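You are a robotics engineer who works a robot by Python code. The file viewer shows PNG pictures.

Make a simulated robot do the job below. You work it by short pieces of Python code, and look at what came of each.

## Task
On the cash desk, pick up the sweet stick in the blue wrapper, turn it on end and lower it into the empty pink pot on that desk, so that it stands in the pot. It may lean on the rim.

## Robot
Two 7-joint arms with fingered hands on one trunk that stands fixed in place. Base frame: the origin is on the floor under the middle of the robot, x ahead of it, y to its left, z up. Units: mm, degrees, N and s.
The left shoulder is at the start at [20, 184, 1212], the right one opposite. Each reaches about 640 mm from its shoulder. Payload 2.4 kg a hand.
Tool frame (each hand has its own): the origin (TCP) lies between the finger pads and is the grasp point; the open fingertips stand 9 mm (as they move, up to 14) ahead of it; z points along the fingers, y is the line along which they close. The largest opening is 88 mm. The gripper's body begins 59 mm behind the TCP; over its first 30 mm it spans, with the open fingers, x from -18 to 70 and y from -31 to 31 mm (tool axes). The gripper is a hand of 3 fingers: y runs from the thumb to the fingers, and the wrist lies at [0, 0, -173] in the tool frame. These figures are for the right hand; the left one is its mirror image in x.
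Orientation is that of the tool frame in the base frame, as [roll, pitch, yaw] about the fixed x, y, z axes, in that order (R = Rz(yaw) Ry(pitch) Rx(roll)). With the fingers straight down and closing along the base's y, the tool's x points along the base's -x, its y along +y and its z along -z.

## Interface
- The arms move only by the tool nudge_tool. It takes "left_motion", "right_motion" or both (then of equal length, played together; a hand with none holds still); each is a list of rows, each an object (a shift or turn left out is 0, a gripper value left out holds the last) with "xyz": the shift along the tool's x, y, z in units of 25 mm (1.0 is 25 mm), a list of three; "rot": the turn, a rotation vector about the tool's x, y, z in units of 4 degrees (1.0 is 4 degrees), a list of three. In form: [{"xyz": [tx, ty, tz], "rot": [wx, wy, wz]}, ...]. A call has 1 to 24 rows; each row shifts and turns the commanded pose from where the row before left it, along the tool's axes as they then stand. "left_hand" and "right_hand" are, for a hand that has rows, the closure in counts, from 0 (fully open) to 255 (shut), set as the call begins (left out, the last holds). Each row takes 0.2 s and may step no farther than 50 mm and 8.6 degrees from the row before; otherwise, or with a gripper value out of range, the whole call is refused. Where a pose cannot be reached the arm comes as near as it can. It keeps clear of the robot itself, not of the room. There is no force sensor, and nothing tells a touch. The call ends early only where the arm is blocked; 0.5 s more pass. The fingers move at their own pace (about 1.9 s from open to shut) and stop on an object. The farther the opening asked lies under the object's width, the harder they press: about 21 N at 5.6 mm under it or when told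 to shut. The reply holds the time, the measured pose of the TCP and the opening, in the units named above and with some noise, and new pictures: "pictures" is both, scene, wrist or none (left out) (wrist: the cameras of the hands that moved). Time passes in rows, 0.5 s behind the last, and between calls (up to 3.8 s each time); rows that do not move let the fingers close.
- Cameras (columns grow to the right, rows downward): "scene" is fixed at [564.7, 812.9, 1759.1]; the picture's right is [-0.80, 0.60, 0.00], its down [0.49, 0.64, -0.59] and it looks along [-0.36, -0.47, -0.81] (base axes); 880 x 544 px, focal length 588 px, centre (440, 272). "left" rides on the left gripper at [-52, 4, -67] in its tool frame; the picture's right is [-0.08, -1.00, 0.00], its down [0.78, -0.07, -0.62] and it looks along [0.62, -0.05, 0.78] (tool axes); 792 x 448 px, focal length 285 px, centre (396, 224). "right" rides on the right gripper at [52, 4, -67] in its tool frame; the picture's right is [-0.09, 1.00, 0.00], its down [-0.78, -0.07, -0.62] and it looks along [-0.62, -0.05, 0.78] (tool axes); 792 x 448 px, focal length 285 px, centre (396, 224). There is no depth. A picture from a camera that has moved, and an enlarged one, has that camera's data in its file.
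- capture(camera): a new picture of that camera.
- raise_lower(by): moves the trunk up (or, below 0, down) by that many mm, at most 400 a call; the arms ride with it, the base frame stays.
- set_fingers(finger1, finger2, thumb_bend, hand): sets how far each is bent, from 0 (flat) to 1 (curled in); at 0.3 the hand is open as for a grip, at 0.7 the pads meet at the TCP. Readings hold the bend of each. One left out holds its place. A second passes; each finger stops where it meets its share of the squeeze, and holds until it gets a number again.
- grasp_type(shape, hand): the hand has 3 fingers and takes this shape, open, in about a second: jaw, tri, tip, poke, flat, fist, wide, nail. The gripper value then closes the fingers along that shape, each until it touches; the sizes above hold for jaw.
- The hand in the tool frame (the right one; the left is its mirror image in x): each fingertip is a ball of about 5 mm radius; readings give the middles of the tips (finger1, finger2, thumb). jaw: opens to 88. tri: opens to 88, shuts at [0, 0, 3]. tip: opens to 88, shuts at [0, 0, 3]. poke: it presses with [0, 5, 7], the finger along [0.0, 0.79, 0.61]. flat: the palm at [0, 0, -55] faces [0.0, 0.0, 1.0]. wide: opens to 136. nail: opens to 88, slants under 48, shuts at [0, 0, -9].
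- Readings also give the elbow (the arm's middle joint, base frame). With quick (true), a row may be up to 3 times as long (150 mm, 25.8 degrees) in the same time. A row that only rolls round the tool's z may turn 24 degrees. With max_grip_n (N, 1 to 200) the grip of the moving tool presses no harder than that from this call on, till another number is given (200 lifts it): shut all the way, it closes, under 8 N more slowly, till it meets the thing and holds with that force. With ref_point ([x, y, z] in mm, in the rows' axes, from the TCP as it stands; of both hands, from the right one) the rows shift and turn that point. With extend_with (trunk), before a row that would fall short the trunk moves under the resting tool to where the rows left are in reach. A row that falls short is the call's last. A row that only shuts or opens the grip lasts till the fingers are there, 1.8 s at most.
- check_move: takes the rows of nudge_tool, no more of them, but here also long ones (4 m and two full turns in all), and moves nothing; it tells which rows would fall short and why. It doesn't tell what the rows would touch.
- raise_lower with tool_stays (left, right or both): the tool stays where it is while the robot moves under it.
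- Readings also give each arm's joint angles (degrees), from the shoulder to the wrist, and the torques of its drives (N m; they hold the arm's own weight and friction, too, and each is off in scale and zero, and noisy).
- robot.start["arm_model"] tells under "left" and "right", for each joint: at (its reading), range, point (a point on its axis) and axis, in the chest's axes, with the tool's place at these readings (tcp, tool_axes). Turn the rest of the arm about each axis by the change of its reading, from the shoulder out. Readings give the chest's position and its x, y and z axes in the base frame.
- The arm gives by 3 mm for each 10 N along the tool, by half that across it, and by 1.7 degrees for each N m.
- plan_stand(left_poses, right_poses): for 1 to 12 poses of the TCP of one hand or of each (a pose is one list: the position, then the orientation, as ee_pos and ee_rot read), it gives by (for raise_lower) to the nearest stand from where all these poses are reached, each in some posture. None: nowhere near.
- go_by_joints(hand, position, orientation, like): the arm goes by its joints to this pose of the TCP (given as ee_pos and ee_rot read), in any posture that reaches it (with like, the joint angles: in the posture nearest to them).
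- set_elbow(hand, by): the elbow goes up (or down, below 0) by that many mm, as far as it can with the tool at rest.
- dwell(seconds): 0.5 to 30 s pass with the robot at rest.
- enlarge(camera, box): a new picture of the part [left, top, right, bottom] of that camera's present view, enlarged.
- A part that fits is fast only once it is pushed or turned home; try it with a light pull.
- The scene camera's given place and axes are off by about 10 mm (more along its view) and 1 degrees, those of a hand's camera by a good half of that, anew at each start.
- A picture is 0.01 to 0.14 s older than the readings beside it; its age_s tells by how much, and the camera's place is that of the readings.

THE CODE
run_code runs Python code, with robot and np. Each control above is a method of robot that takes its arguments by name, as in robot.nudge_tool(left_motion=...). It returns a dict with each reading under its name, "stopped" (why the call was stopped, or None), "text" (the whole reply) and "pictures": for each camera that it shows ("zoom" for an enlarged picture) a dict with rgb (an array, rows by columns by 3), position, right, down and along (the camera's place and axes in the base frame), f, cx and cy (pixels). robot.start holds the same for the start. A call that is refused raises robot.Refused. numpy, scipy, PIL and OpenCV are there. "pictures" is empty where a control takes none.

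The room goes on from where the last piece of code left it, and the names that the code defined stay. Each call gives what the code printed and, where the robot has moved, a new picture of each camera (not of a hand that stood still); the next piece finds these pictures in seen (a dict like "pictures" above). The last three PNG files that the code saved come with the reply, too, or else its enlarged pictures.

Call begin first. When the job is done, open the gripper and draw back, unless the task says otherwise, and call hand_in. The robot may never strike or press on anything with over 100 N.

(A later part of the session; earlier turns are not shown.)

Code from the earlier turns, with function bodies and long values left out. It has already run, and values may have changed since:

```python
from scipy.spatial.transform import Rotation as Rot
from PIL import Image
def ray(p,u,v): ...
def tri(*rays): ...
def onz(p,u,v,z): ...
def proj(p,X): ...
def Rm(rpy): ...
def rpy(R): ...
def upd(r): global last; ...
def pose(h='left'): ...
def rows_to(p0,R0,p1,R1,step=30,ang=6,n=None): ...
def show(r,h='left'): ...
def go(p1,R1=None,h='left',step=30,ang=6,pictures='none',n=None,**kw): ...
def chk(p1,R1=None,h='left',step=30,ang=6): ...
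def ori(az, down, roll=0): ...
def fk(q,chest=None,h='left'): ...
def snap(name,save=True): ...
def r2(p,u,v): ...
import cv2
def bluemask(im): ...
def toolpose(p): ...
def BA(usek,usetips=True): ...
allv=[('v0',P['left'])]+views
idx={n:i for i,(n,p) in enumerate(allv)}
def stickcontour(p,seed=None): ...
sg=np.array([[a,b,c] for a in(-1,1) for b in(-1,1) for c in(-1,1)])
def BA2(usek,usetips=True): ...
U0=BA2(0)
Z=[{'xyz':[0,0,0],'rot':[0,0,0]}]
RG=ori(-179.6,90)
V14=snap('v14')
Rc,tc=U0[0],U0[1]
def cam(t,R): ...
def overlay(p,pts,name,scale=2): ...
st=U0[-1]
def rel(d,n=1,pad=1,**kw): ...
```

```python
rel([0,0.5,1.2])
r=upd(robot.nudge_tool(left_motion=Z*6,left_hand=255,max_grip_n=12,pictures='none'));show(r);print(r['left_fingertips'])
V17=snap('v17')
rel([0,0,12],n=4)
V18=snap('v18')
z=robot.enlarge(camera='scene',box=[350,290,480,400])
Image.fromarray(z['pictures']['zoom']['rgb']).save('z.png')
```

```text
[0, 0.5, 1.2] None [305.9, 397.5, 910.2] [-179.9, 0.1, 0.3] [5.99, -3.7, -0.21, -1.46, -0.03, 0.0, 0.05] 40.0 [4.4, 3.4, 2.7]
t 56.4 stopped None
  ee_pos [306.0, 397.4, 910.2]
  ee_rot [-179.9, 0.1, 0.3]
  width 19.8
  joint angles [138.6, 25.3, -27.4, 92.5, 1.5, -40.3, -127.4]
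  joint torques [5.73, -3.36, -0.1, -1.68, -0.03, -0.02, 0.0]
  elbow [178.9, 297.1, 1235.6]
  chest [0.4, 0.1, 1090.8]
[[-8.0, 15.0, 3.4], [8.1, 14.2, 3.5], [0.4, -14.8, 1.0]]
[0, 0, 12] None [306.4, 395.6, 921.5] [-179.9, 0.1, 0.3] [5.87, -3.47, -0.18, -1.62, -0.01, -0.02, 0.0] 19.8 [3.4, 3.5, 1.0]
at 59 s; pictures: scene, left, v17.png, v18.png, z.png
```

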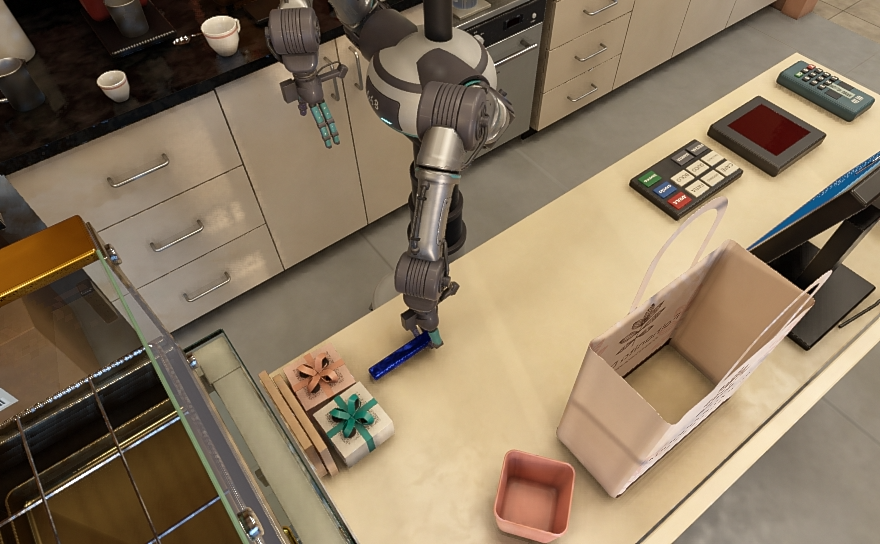

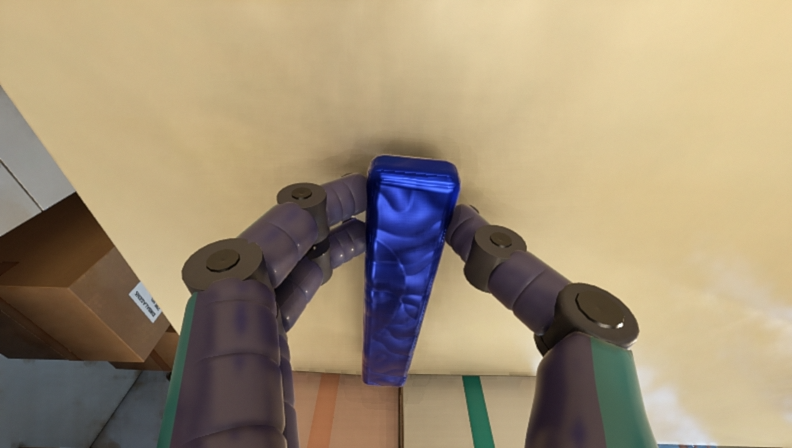

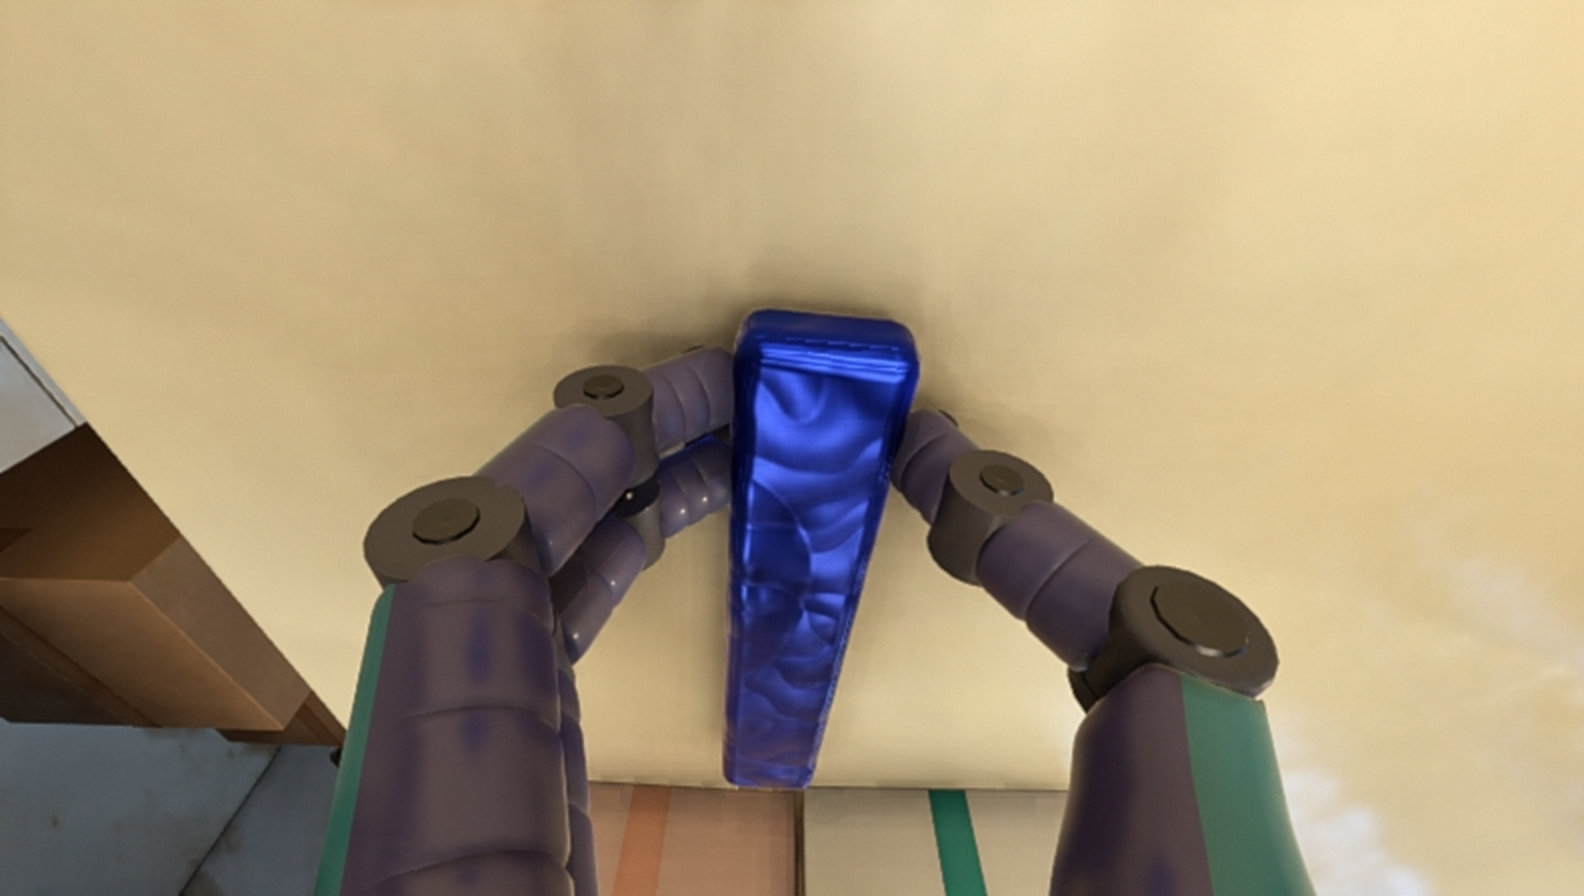

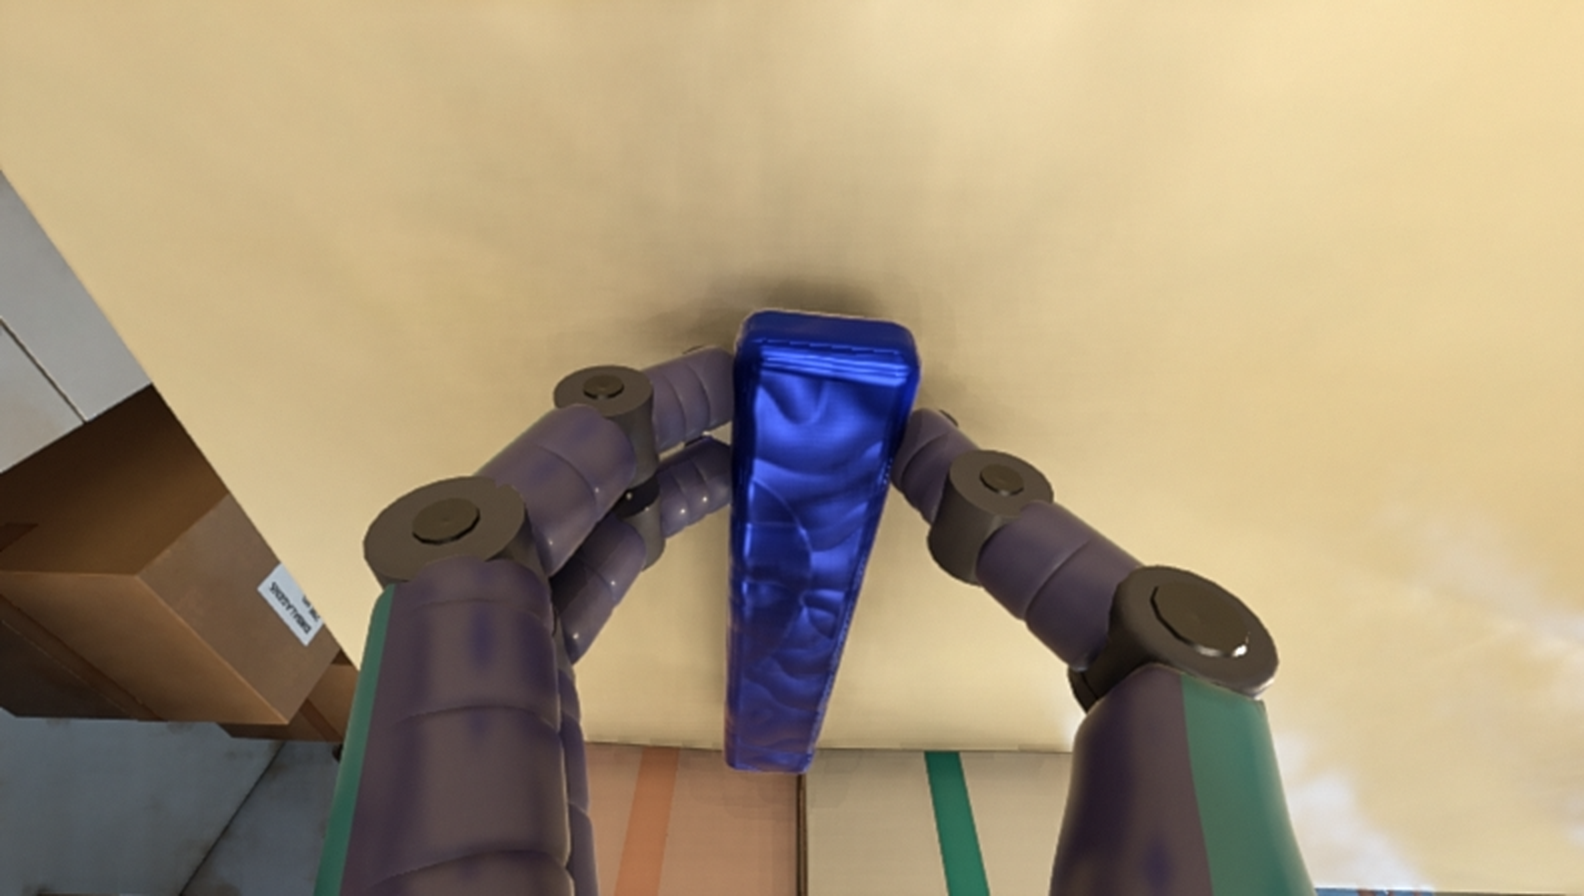

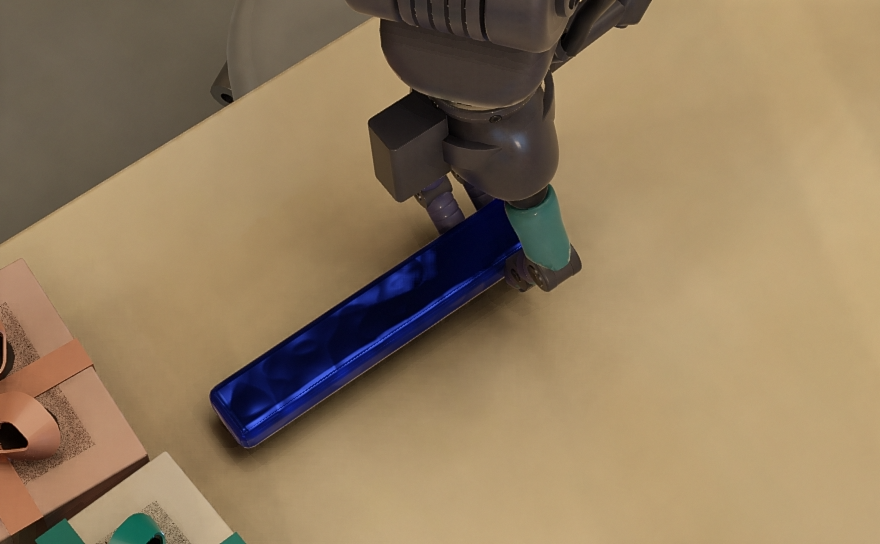

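```python
def far_end(p):
    h=stickcontour(p);return h[:,1].max().round(1),h[:,1].min().round(1),h[h[:,1]>h[:,1].max()-6][:,0].mean().round(1)
print(far_end(V17),far_end(V18))
rel([-10,0,18],n=5)
V19=snap('v19',False);print(far_end(V19))
robot.dwell(seconds=2);V20=snap('v20');print(far_end(V20))
```

```text
(np.float32(341.1), np.float32(155.4), np.float32(402.5)) (np.float32(336.1), np.float32(155.6), np.float32(403.0))
[-10, 0, 18] None [295.4, 396.2, 939.0] [-179.9, 0.1, 0.3] [5.53, -2.87, -0.09, -1.78, -0.02, 0.01, 0.0] 19.9 [3.4, 3.5, 1.0]
(np.float32(325.4), np.float32(155.4), np.float32(407.6))
(np.float32(325.1), np.float32(155.4), np.float32(408.2))
at 63 s; pictures: scene, left, v20.png
```

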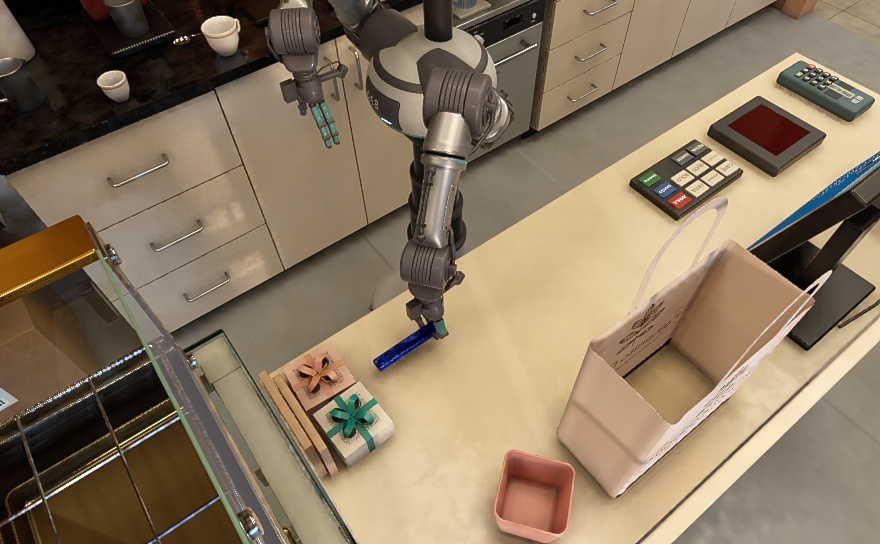

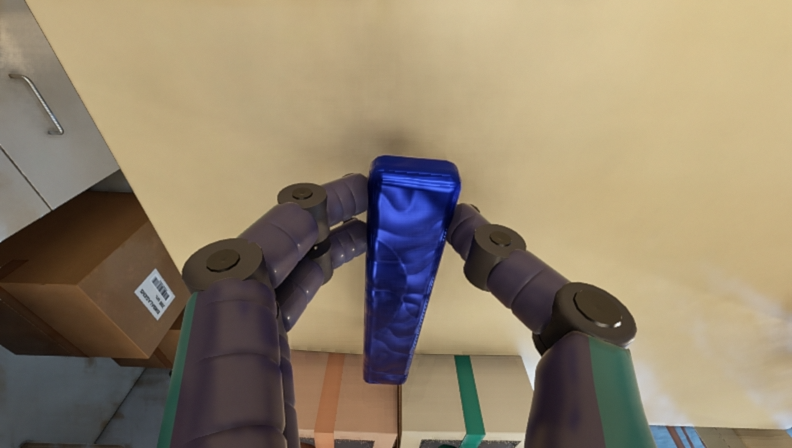

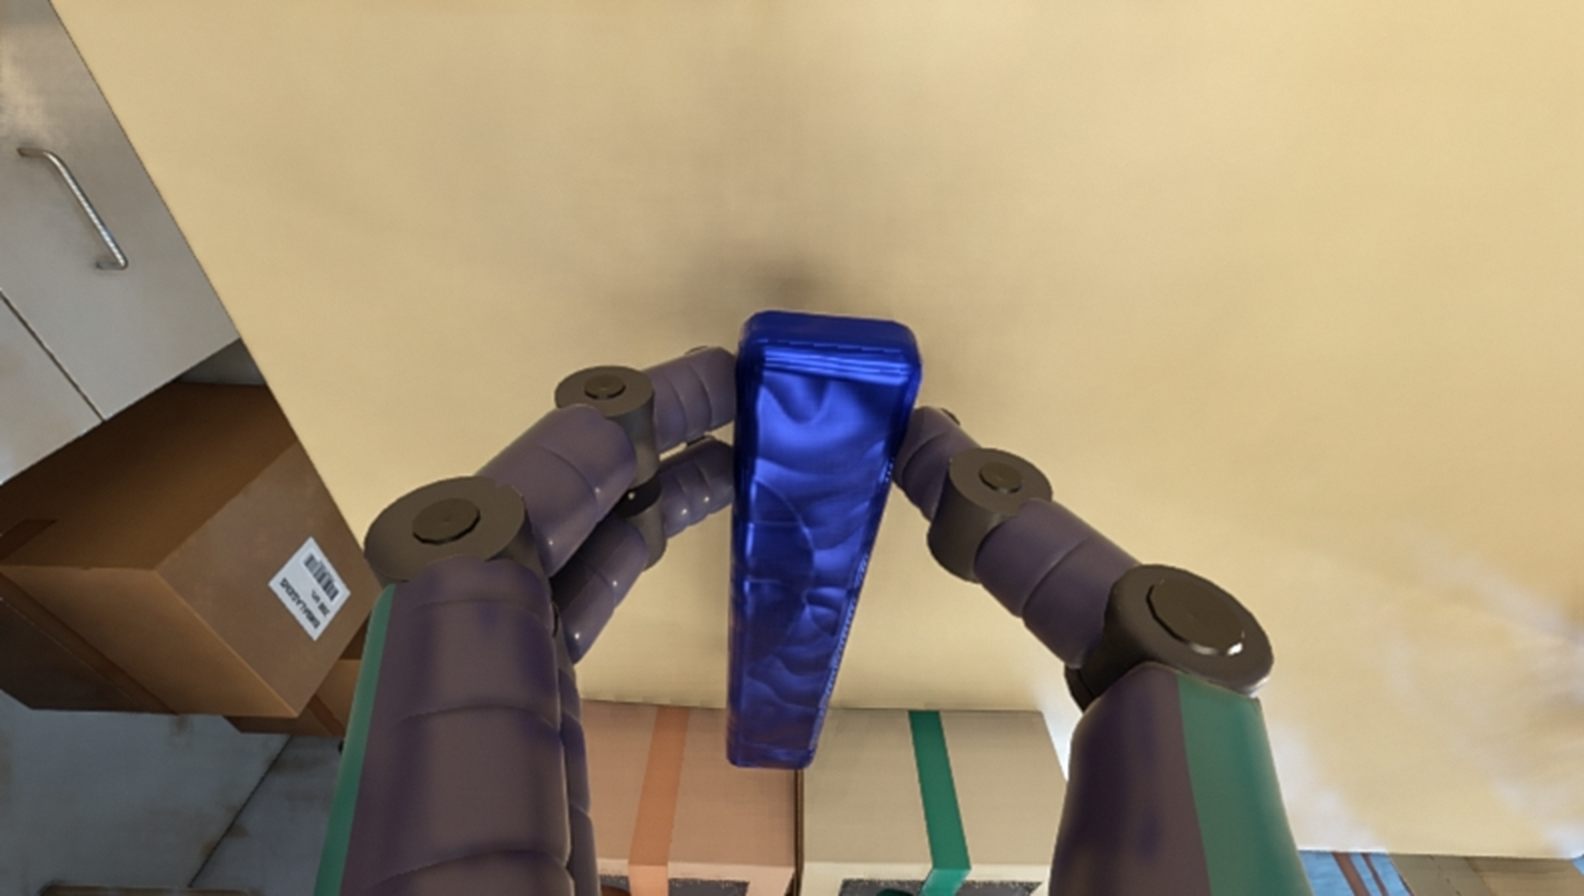

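```python
rel([0,0,90],n=8)
r=go([295,400,1035],ori(-90,90),ang=5)
r=go([295,405,1040],ori(0,90),ang=5)
V21=snap('v21')
chk([310,460,1080],ori(60,50))
```

```text
[0, 0, 90] None [296.0, 395.0, 1029.9] [-180.0, 0.2, 0.4] [4.93, -3.49, -0.06, -2.31, 0.0, 0.02, 0.0] 18.9 [3.0, 3.5, 3.4]
t 69.0 stopped None
  ee_pos [295.8, 402.2, 1035.6]
  ee_rot [179.8, 0.1, 90.0]
  width 19.3
  joint angles [143.2, 5.2, -52.2, 87.2, 27.8, -67.4, -58.9]
  joint torques [5.17, -2.73, -1.42, -2.26, 0.05, -0.08, 0.03]
  elbow [173.6, 227.8, 1271.7]
  chest [0.5, 0.0, 1090.9]
t 73.1 stopped None
  ee_pos [294.3, 403.0, 1038.5]
  ee_rot [179.8, 0.1, -179.8]
  width 19.3
  joint angles [130.7, -2.3, -69.4, 87.3, 47.6, -77.5, 17.6]
  joint torques [6.64, -1.99, -2.08, -1.42, -0.02, 0.05, 0.01]
  elbow [207.8, 200.5, 1242.1]
  chest [0.4, 0.0, 1090.9]
every row is in reach
left fingertips at the last pose, as now bent (base frame): [[302.0, 475.0, 1083.0], [295.0, 465.0, 1072.0], [324.0, 455.0, 1077.0]]
at 74 s; pictures: scene, left, v21.png
```

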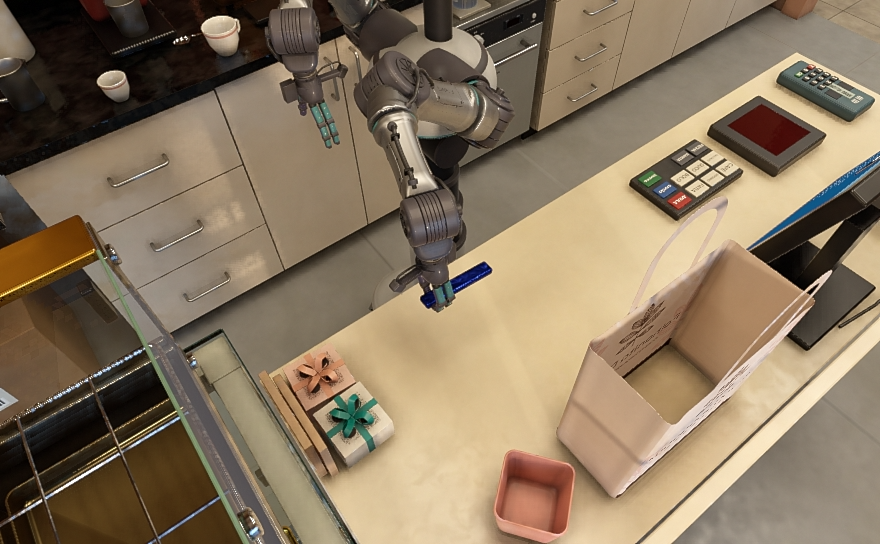

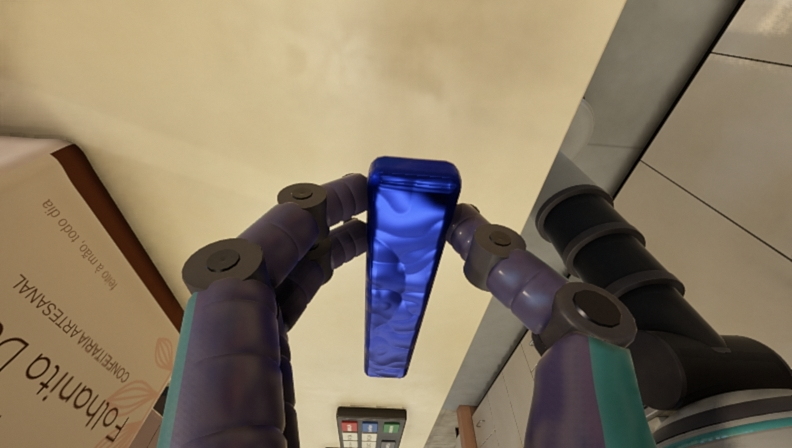

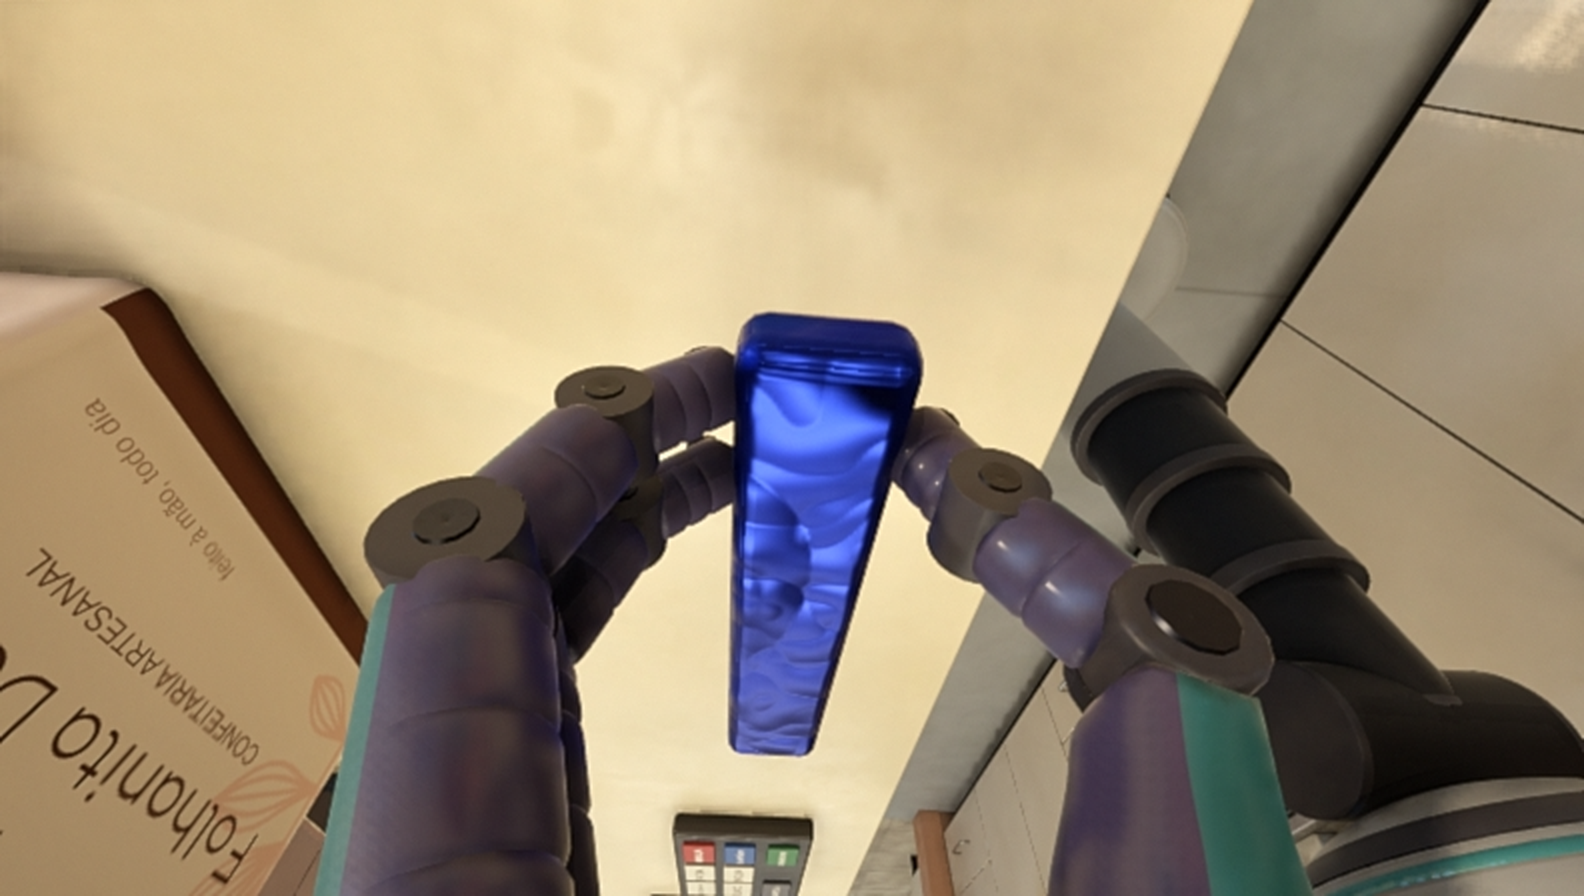

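```python
r=go([310,460,1080],ori(60,50),ang=5)
c=chk([330,560,1100],ori(76,5),ang=5)
if 'every row' in c['text']:
    r=go([330,560,1100],ori(76,5),ang=5,step=20)
V22=snap('v22')
z=robot.enlarge(camera='scene',box=[380,300,640,544]);Zs=z['pictures']['zoom']
Image.fromarray(Zs['rgb']).save('z.png')
```

```text
t 77.1 stopped None
  ee_pos [311.3, 461.9, 1080.6]
  ee_rot [-179.5, 39.8, -119.9]
  width 19.3
  joint angles [127.7, -14.6, -78.9, 105.6, 77.0, -45.9, 54.9]
  joint torques [6.26, -1.34, -2.38, -1.21, 0.14, 0.23, -0.04]
  elbow [210.2, 148.0, 1237.6]
  chest [0.4, 0.0, 1090.9]
every row is in reach
left fingertips at the last pose, as now bent (base frame): [[316.0, 566.0, 1107.0], [314.0, 565.0, 1091.0], [344.0, 558.0, 1099.0]]
t 79.6 stopped None
  ee_pos [328.5, 559.0, 1097.5]
  ee_rot [176.1, 85.3, -107.9]
  width 18.9
  joint angles [91.1, -9.4, -93.5, 99.1, 147.6, -15.8, 30.3]
  joint torques [7.27, 0.37, -3.48, 0.31, 0.12, 0.11, 0.02]
  elbow [260.8, 171.8, 1099.3]
  chest [0.3, -0.1, 1090.9]
at 80 s; pictures: scene, left, v22.png, z.png
```

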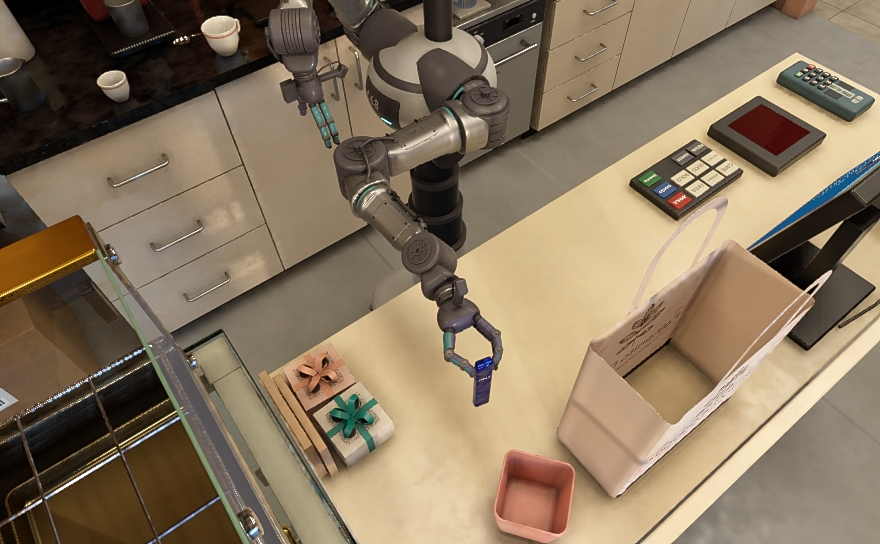

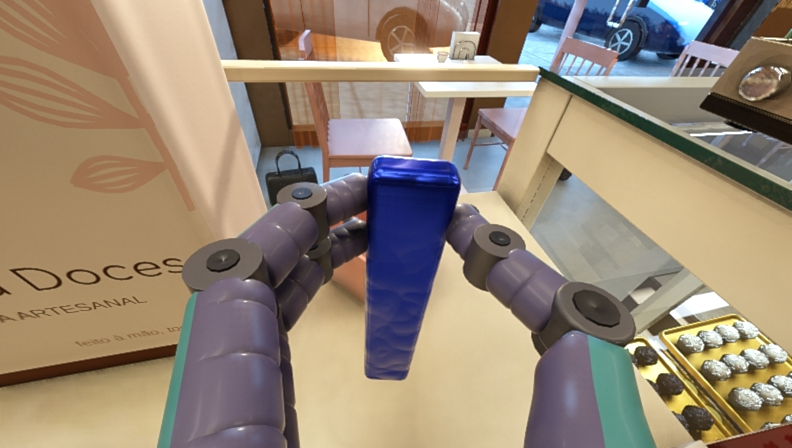

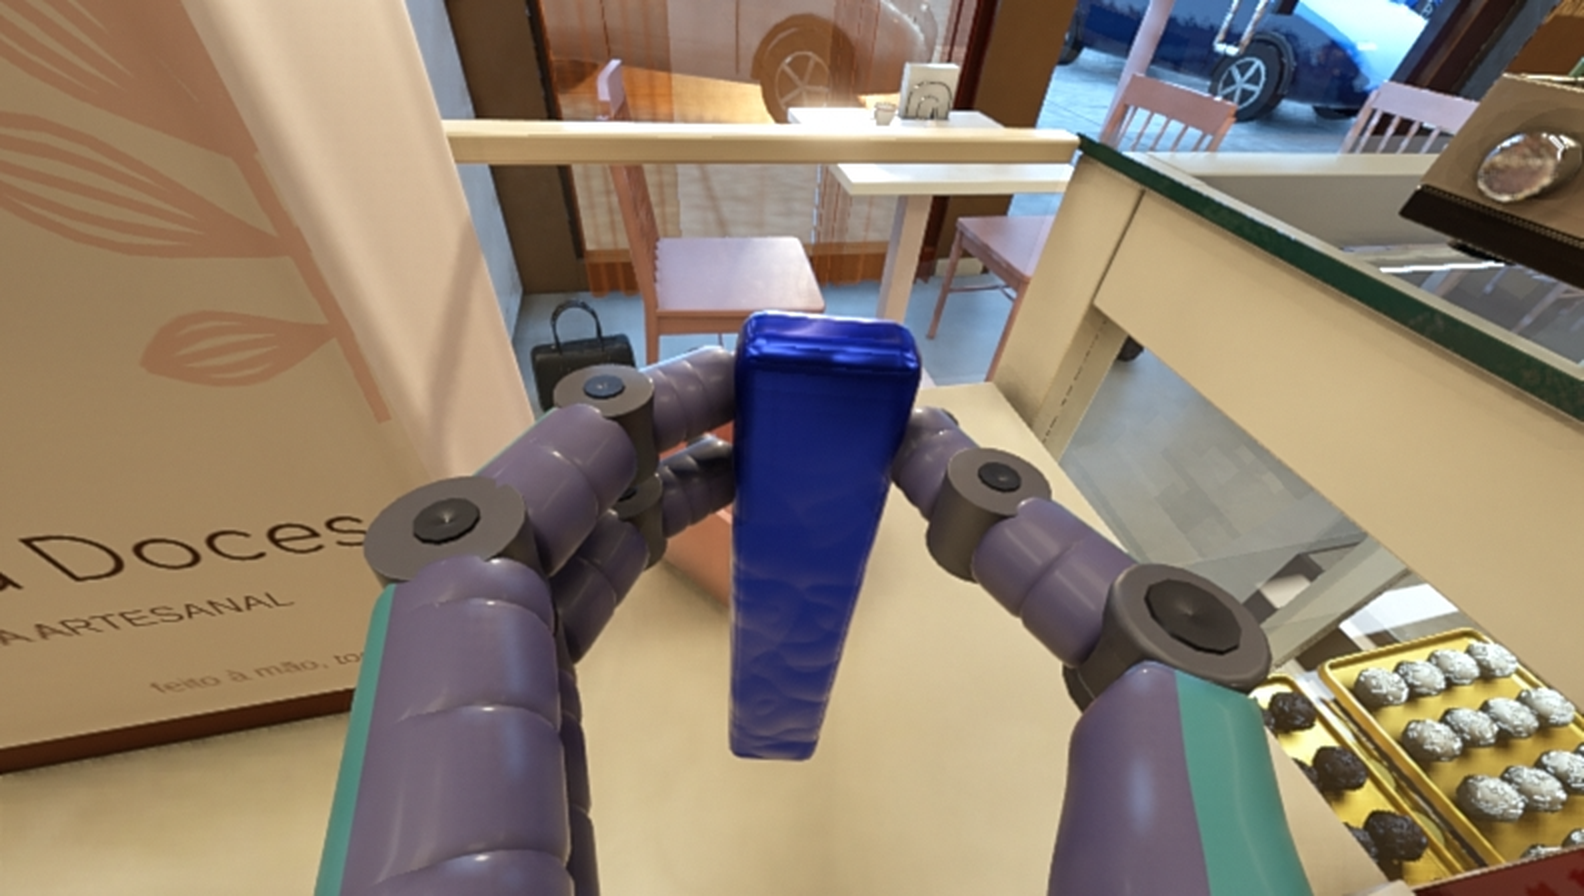

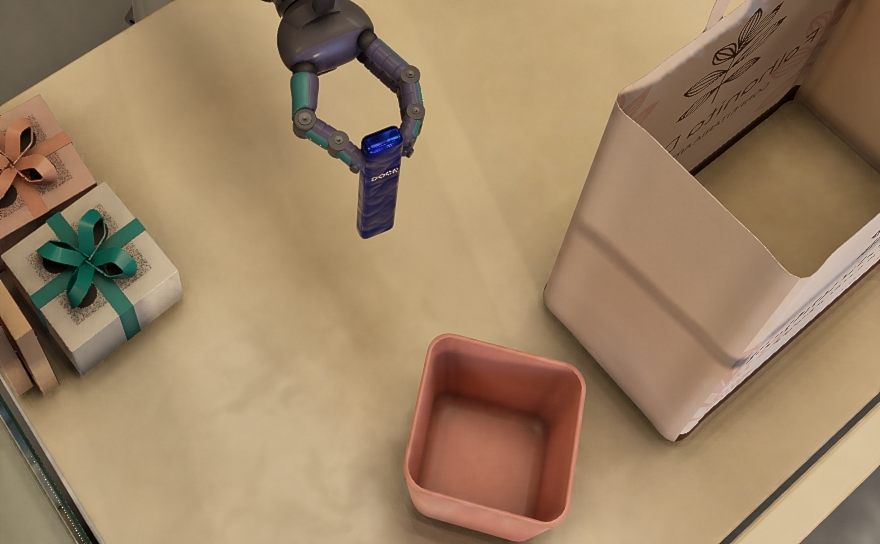

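```python
Ct=cam(np.zeros(3),np.eye(3))
def inhand(u,v,L):
    o,d=r2(Ct,u,v)
    ss=np.linspace(100,250,1501);Q=o+ss[:,None]*d
    return Q[np.argmin(abs(np.linalg.norm(Q-[0,0,-2],axis=1)-L))].round(1)
print('far edge at grasp',inhand(768,786,108),'now',inhand(770,757,108))
# pot rim fit (rounded square, outer top edge points picked in 2x pictures)
Rw,C=U0[4],U0[5]
def camv(n):
    i=idx[n];return dict(position=C[i],right=Rw[i][:,0],down=Rw[i][:,1],along=Rw[i][:,2],f=285.3,cx=396,cy=224)
def rsq(cx,cy,z,a,r,az,n=6):
    pts=[]
    for k in range(4):
        c=np.array([np.cos(np.pi/4+k*np.pi/2),np.sin(np.pi/4+k*np.pi/2)])*(a/2-r)*np.sqrt(2)
        for t in np.linspace(k*np.pi/2,(k+1)*np.pi/2,n): pts.append(c+r*np.array([np.cos(t),np.sin(t)]))
    pts=np.array(pts);c,s_=np.cos(np.radians(az)),np.sin(np.radians(az))
    return np.c_[pts@np.array([[c,s_],[-s_,c]])+[cx,cy],np.full(len(pts),z)]
ims=[]
for n in ('v6','v7','v8'):
    im=cv2.resize(allv[idx[n]][1]['rgb'],None,fx=3,fy=3,interpolation=cv2.INTER_CUBIC);c=camv(n)
    for poly,col in ((rsq(345.6,691.9,987,90,12,36.7),(0,255,0)),(rsq(345.6,691.9,904,70,9,36.7),(0,0,255)),(rsq(345.6,691.9,900,76,11,36.7),(255,255,0))):
        cv2.polylines(im,[np.array([proj(c,q)*3 for q in poly]).astype(np.int32)],True,col,1)
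    u,v=(proj(c,[345.6,691.9,950])*3).astype(int);ims.append(im[max(0,v-320):max(0,v-320)+640,u-340:u+340])
Image.fromarray(np.hstack(ims)).save('pot.png')
```

```text
far edge at grasp [ 1.08e+02 -1.00e-01 -1.90e+00] now [107.7  -0.3   5.1]
at 80 s; pictures: none, as the robot has not moved
```

View /workdir/runs/start0/pot.png

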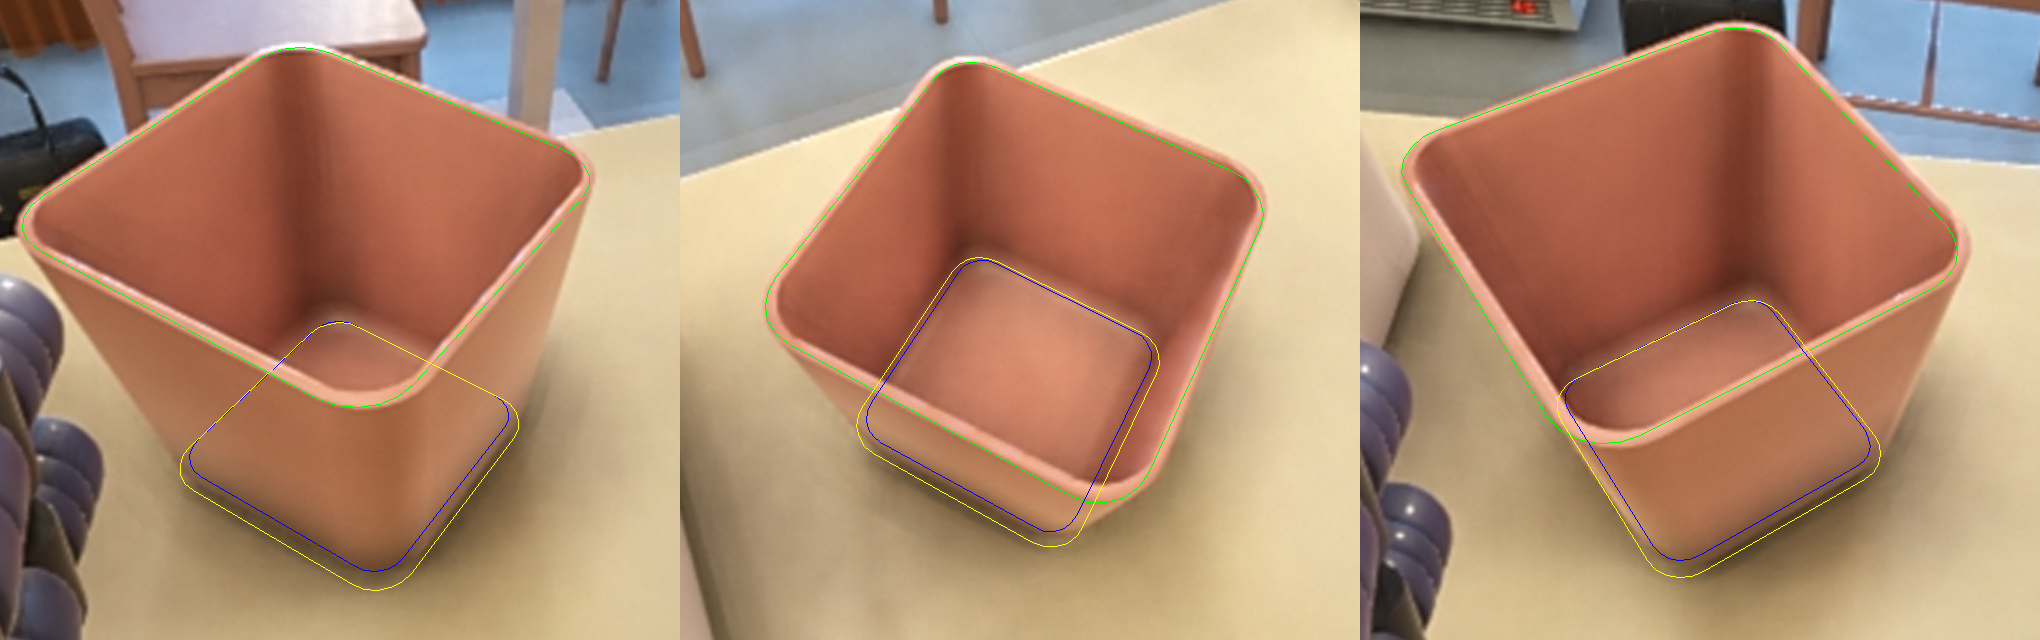

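```python
PC=np.array([345.6,691.9]);AZ=81.5;e=np.array([np.cos(np.radians(AZ)),np.sin(np.radians(AZ))])
B=np.array([108.5,-0.3,11.0]);RP=ori(AZ,-8.3)
def tcp_for(back,zb): return np.r_[PC-back*e,zb]-RP@B
print(tcp_for(14,1012),tcp_for(23,905))
r=go([330,575,1118],RP,ang=4,step=12)
c=chk(tcp_for(14,1012),RP,step=10)
if 'every row' in c['text']:
    r=go(tcp_for(14,1012),RP,step=10)
V23=snap('v23')
t,R=pose();print('bottom',t+R@B)
chk(tcp_for(23,905),RP,step=10)
z=robot.enlarge(camera='scene',box=[440,370,640,544]);Zs=z['pictures']['zoom']
Image.fromarray(Zs['rgb']).save('z.png')
```

```text
[ 339.31000327  651.84228986 1117.7756299 ] [ 337.97971857  642.94114709 1010.7756299 ]
t 81.2 stopped None
  ee_pos [330.7, 576.1, 1120.3]
  ee_rot [-2.2, 81.9, 79.4]
  width 18.6
  joint angles [81.5, -4.5, -100.7, 90.6, 155.0, -3.5, 34.3]
  joint torques [6.89, 0.81, -3.37, 0.37, 0.08, 0.25, 0.04]
  elbow [258.0, 190.2, 1061.3]
  chest [0.4, 0.1, 1090.9]
every row is in reach
left fingertips at the last pose, as now bent (base frame): [[325.0, 656.0, 1125.0], [325.0, 657.0, 1109.0], [353.0, 651.0, 1117.0]]
t 83.2 stopped None
  ee_pos [339.4, 651.6, 1116.4]
  ee_rot [1.2, 81.7, 82.9]
  width 18.6
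  joint angles [85.1, 15.1, -96.3, 63.8, 139.1, 5.0, 48.0]
  joint torques [7.62, 0.92, -2.57, 0.39, -0.09, 0.34, -0.04]
  elbow [246.0, 272.1, 1078.2]
  chest [-0.5, -0.8, 1092.8]
bottom [ 343.2064727   677.86978001 1010.62311489]
every row is in reach
left fingertips at the last pose, as now bent (base frame): [[323.0, 647.0, 1020.0], [323.0, 649.0, 1004.0], [351.0, 642.0, 1011.0]]
at 84 s; pictures: scene, left, v23.png, z.png
```

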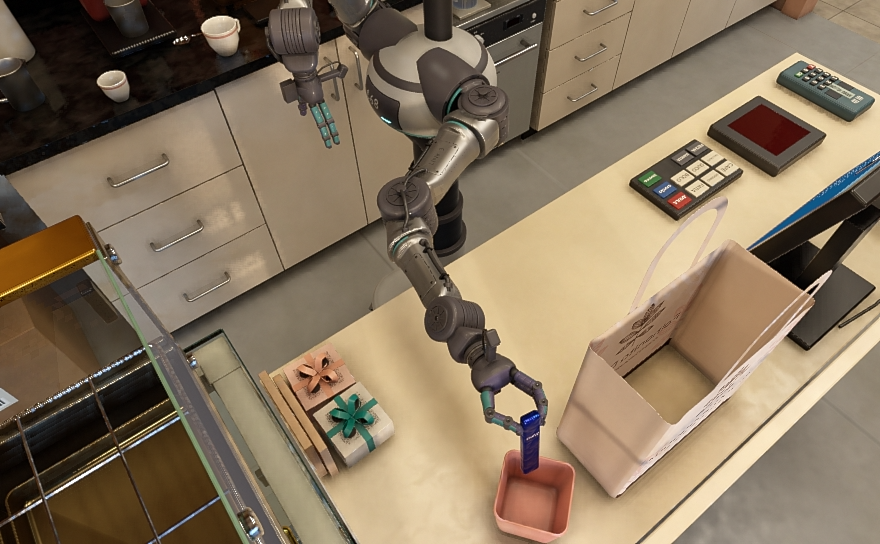

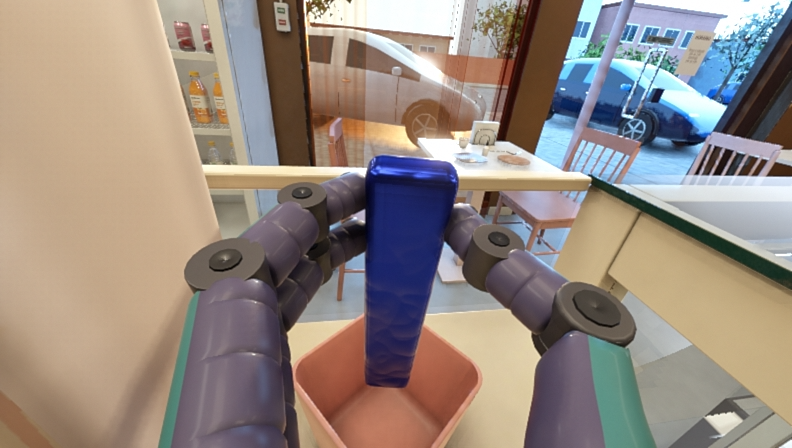

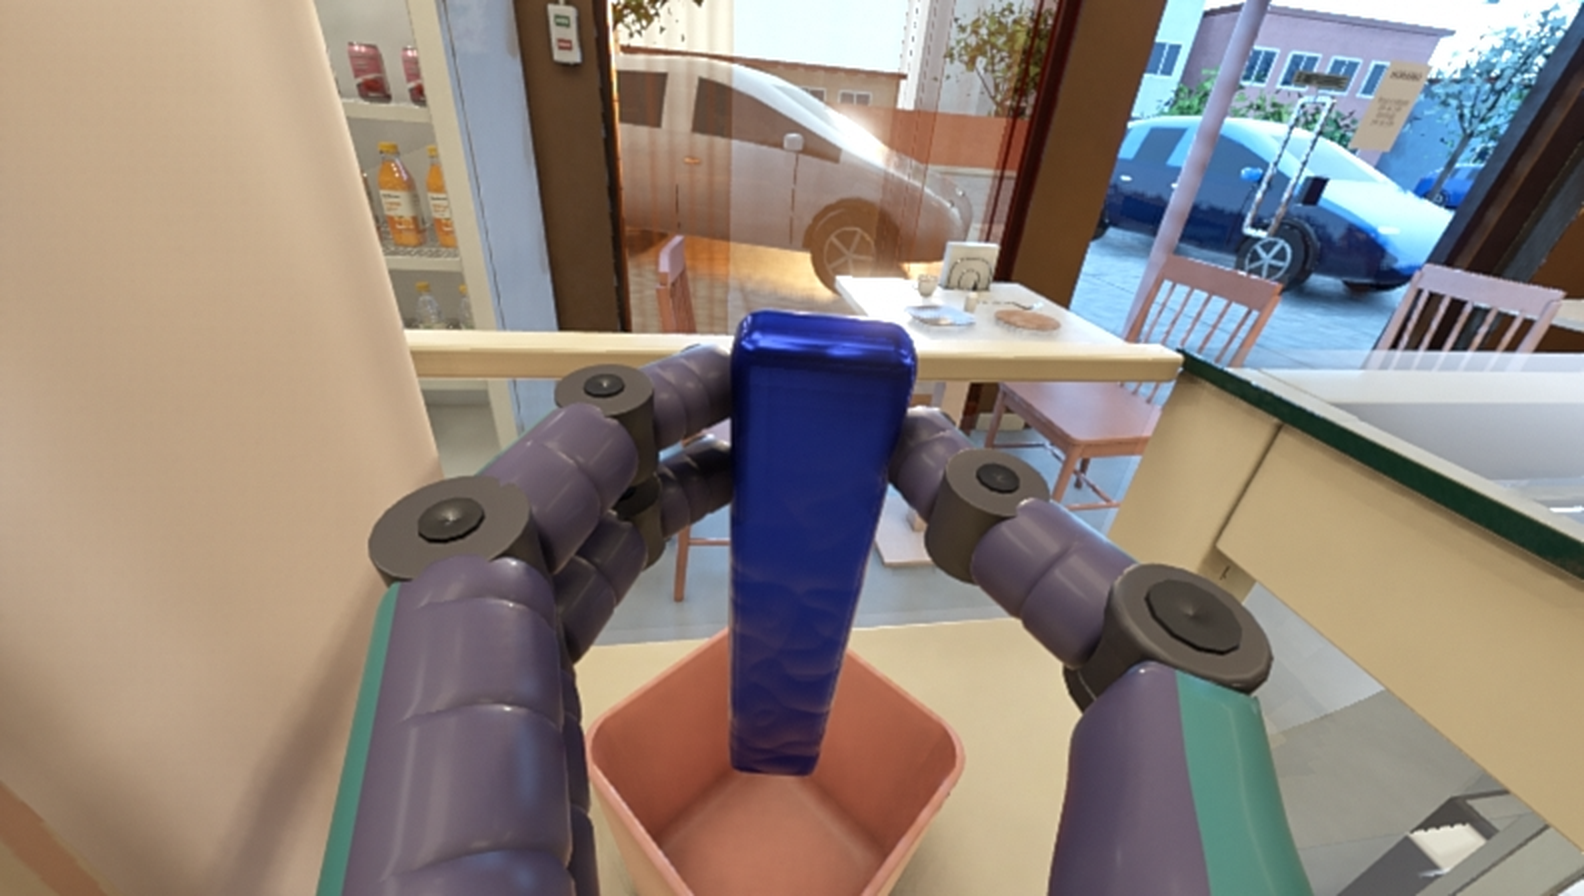

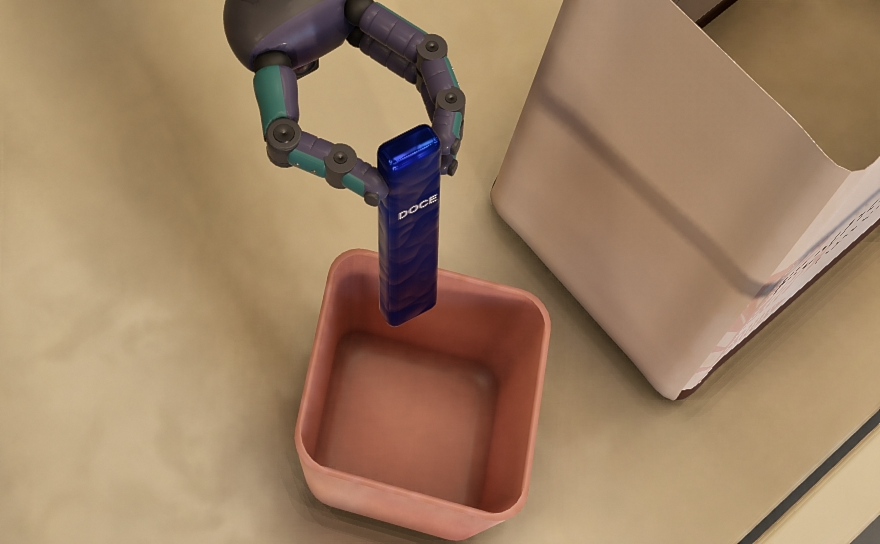

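```python
q=inhand(772,773,108);print(q);B=np.array([108.5,q[1],q[2]+6])
c=cam(*toolpose(V23));print('rim L,R',onz(c,586/2,748/2,988),onz(c,966/2,760/2,988))
r=go(tcp_for(19,935),RP,step=7)
V24=snap('v24')
t,R=pose();print('bottom',t+R@B)
z=robot.enlarge(camera='scene',box=[455,400,620,544]);Zs=z['pictures']['zoom']
Image.fromarray(Zs['rgb']).save('z.png')
```

```text
[108.   -1.    1.2]
rim L,R [289.9 694.9 988. ] [405.6 679.4 988. ]
t 86.1 stopped None
  ee_pos [338.5, 650.4, 1041.7]
  ee_rot [1.3, 81.5, 82.4]
  width 18.5
  joint angles [71.8, 15.1, -95.2, 61.5, 142.8, 9.8, 56.8]
  joint torques [6.97, 1.96, -2.53, 1.0, -0.03, 0.28, 0.0]
  elbow [237.8, 272.0, 1027.6]
  chest [-0.5, -0.5, 1092.7]
bottom [342.7124889  673.17691868 935.45237926]
at 87 s; pictures: scene, left, v24.png, z.png
```

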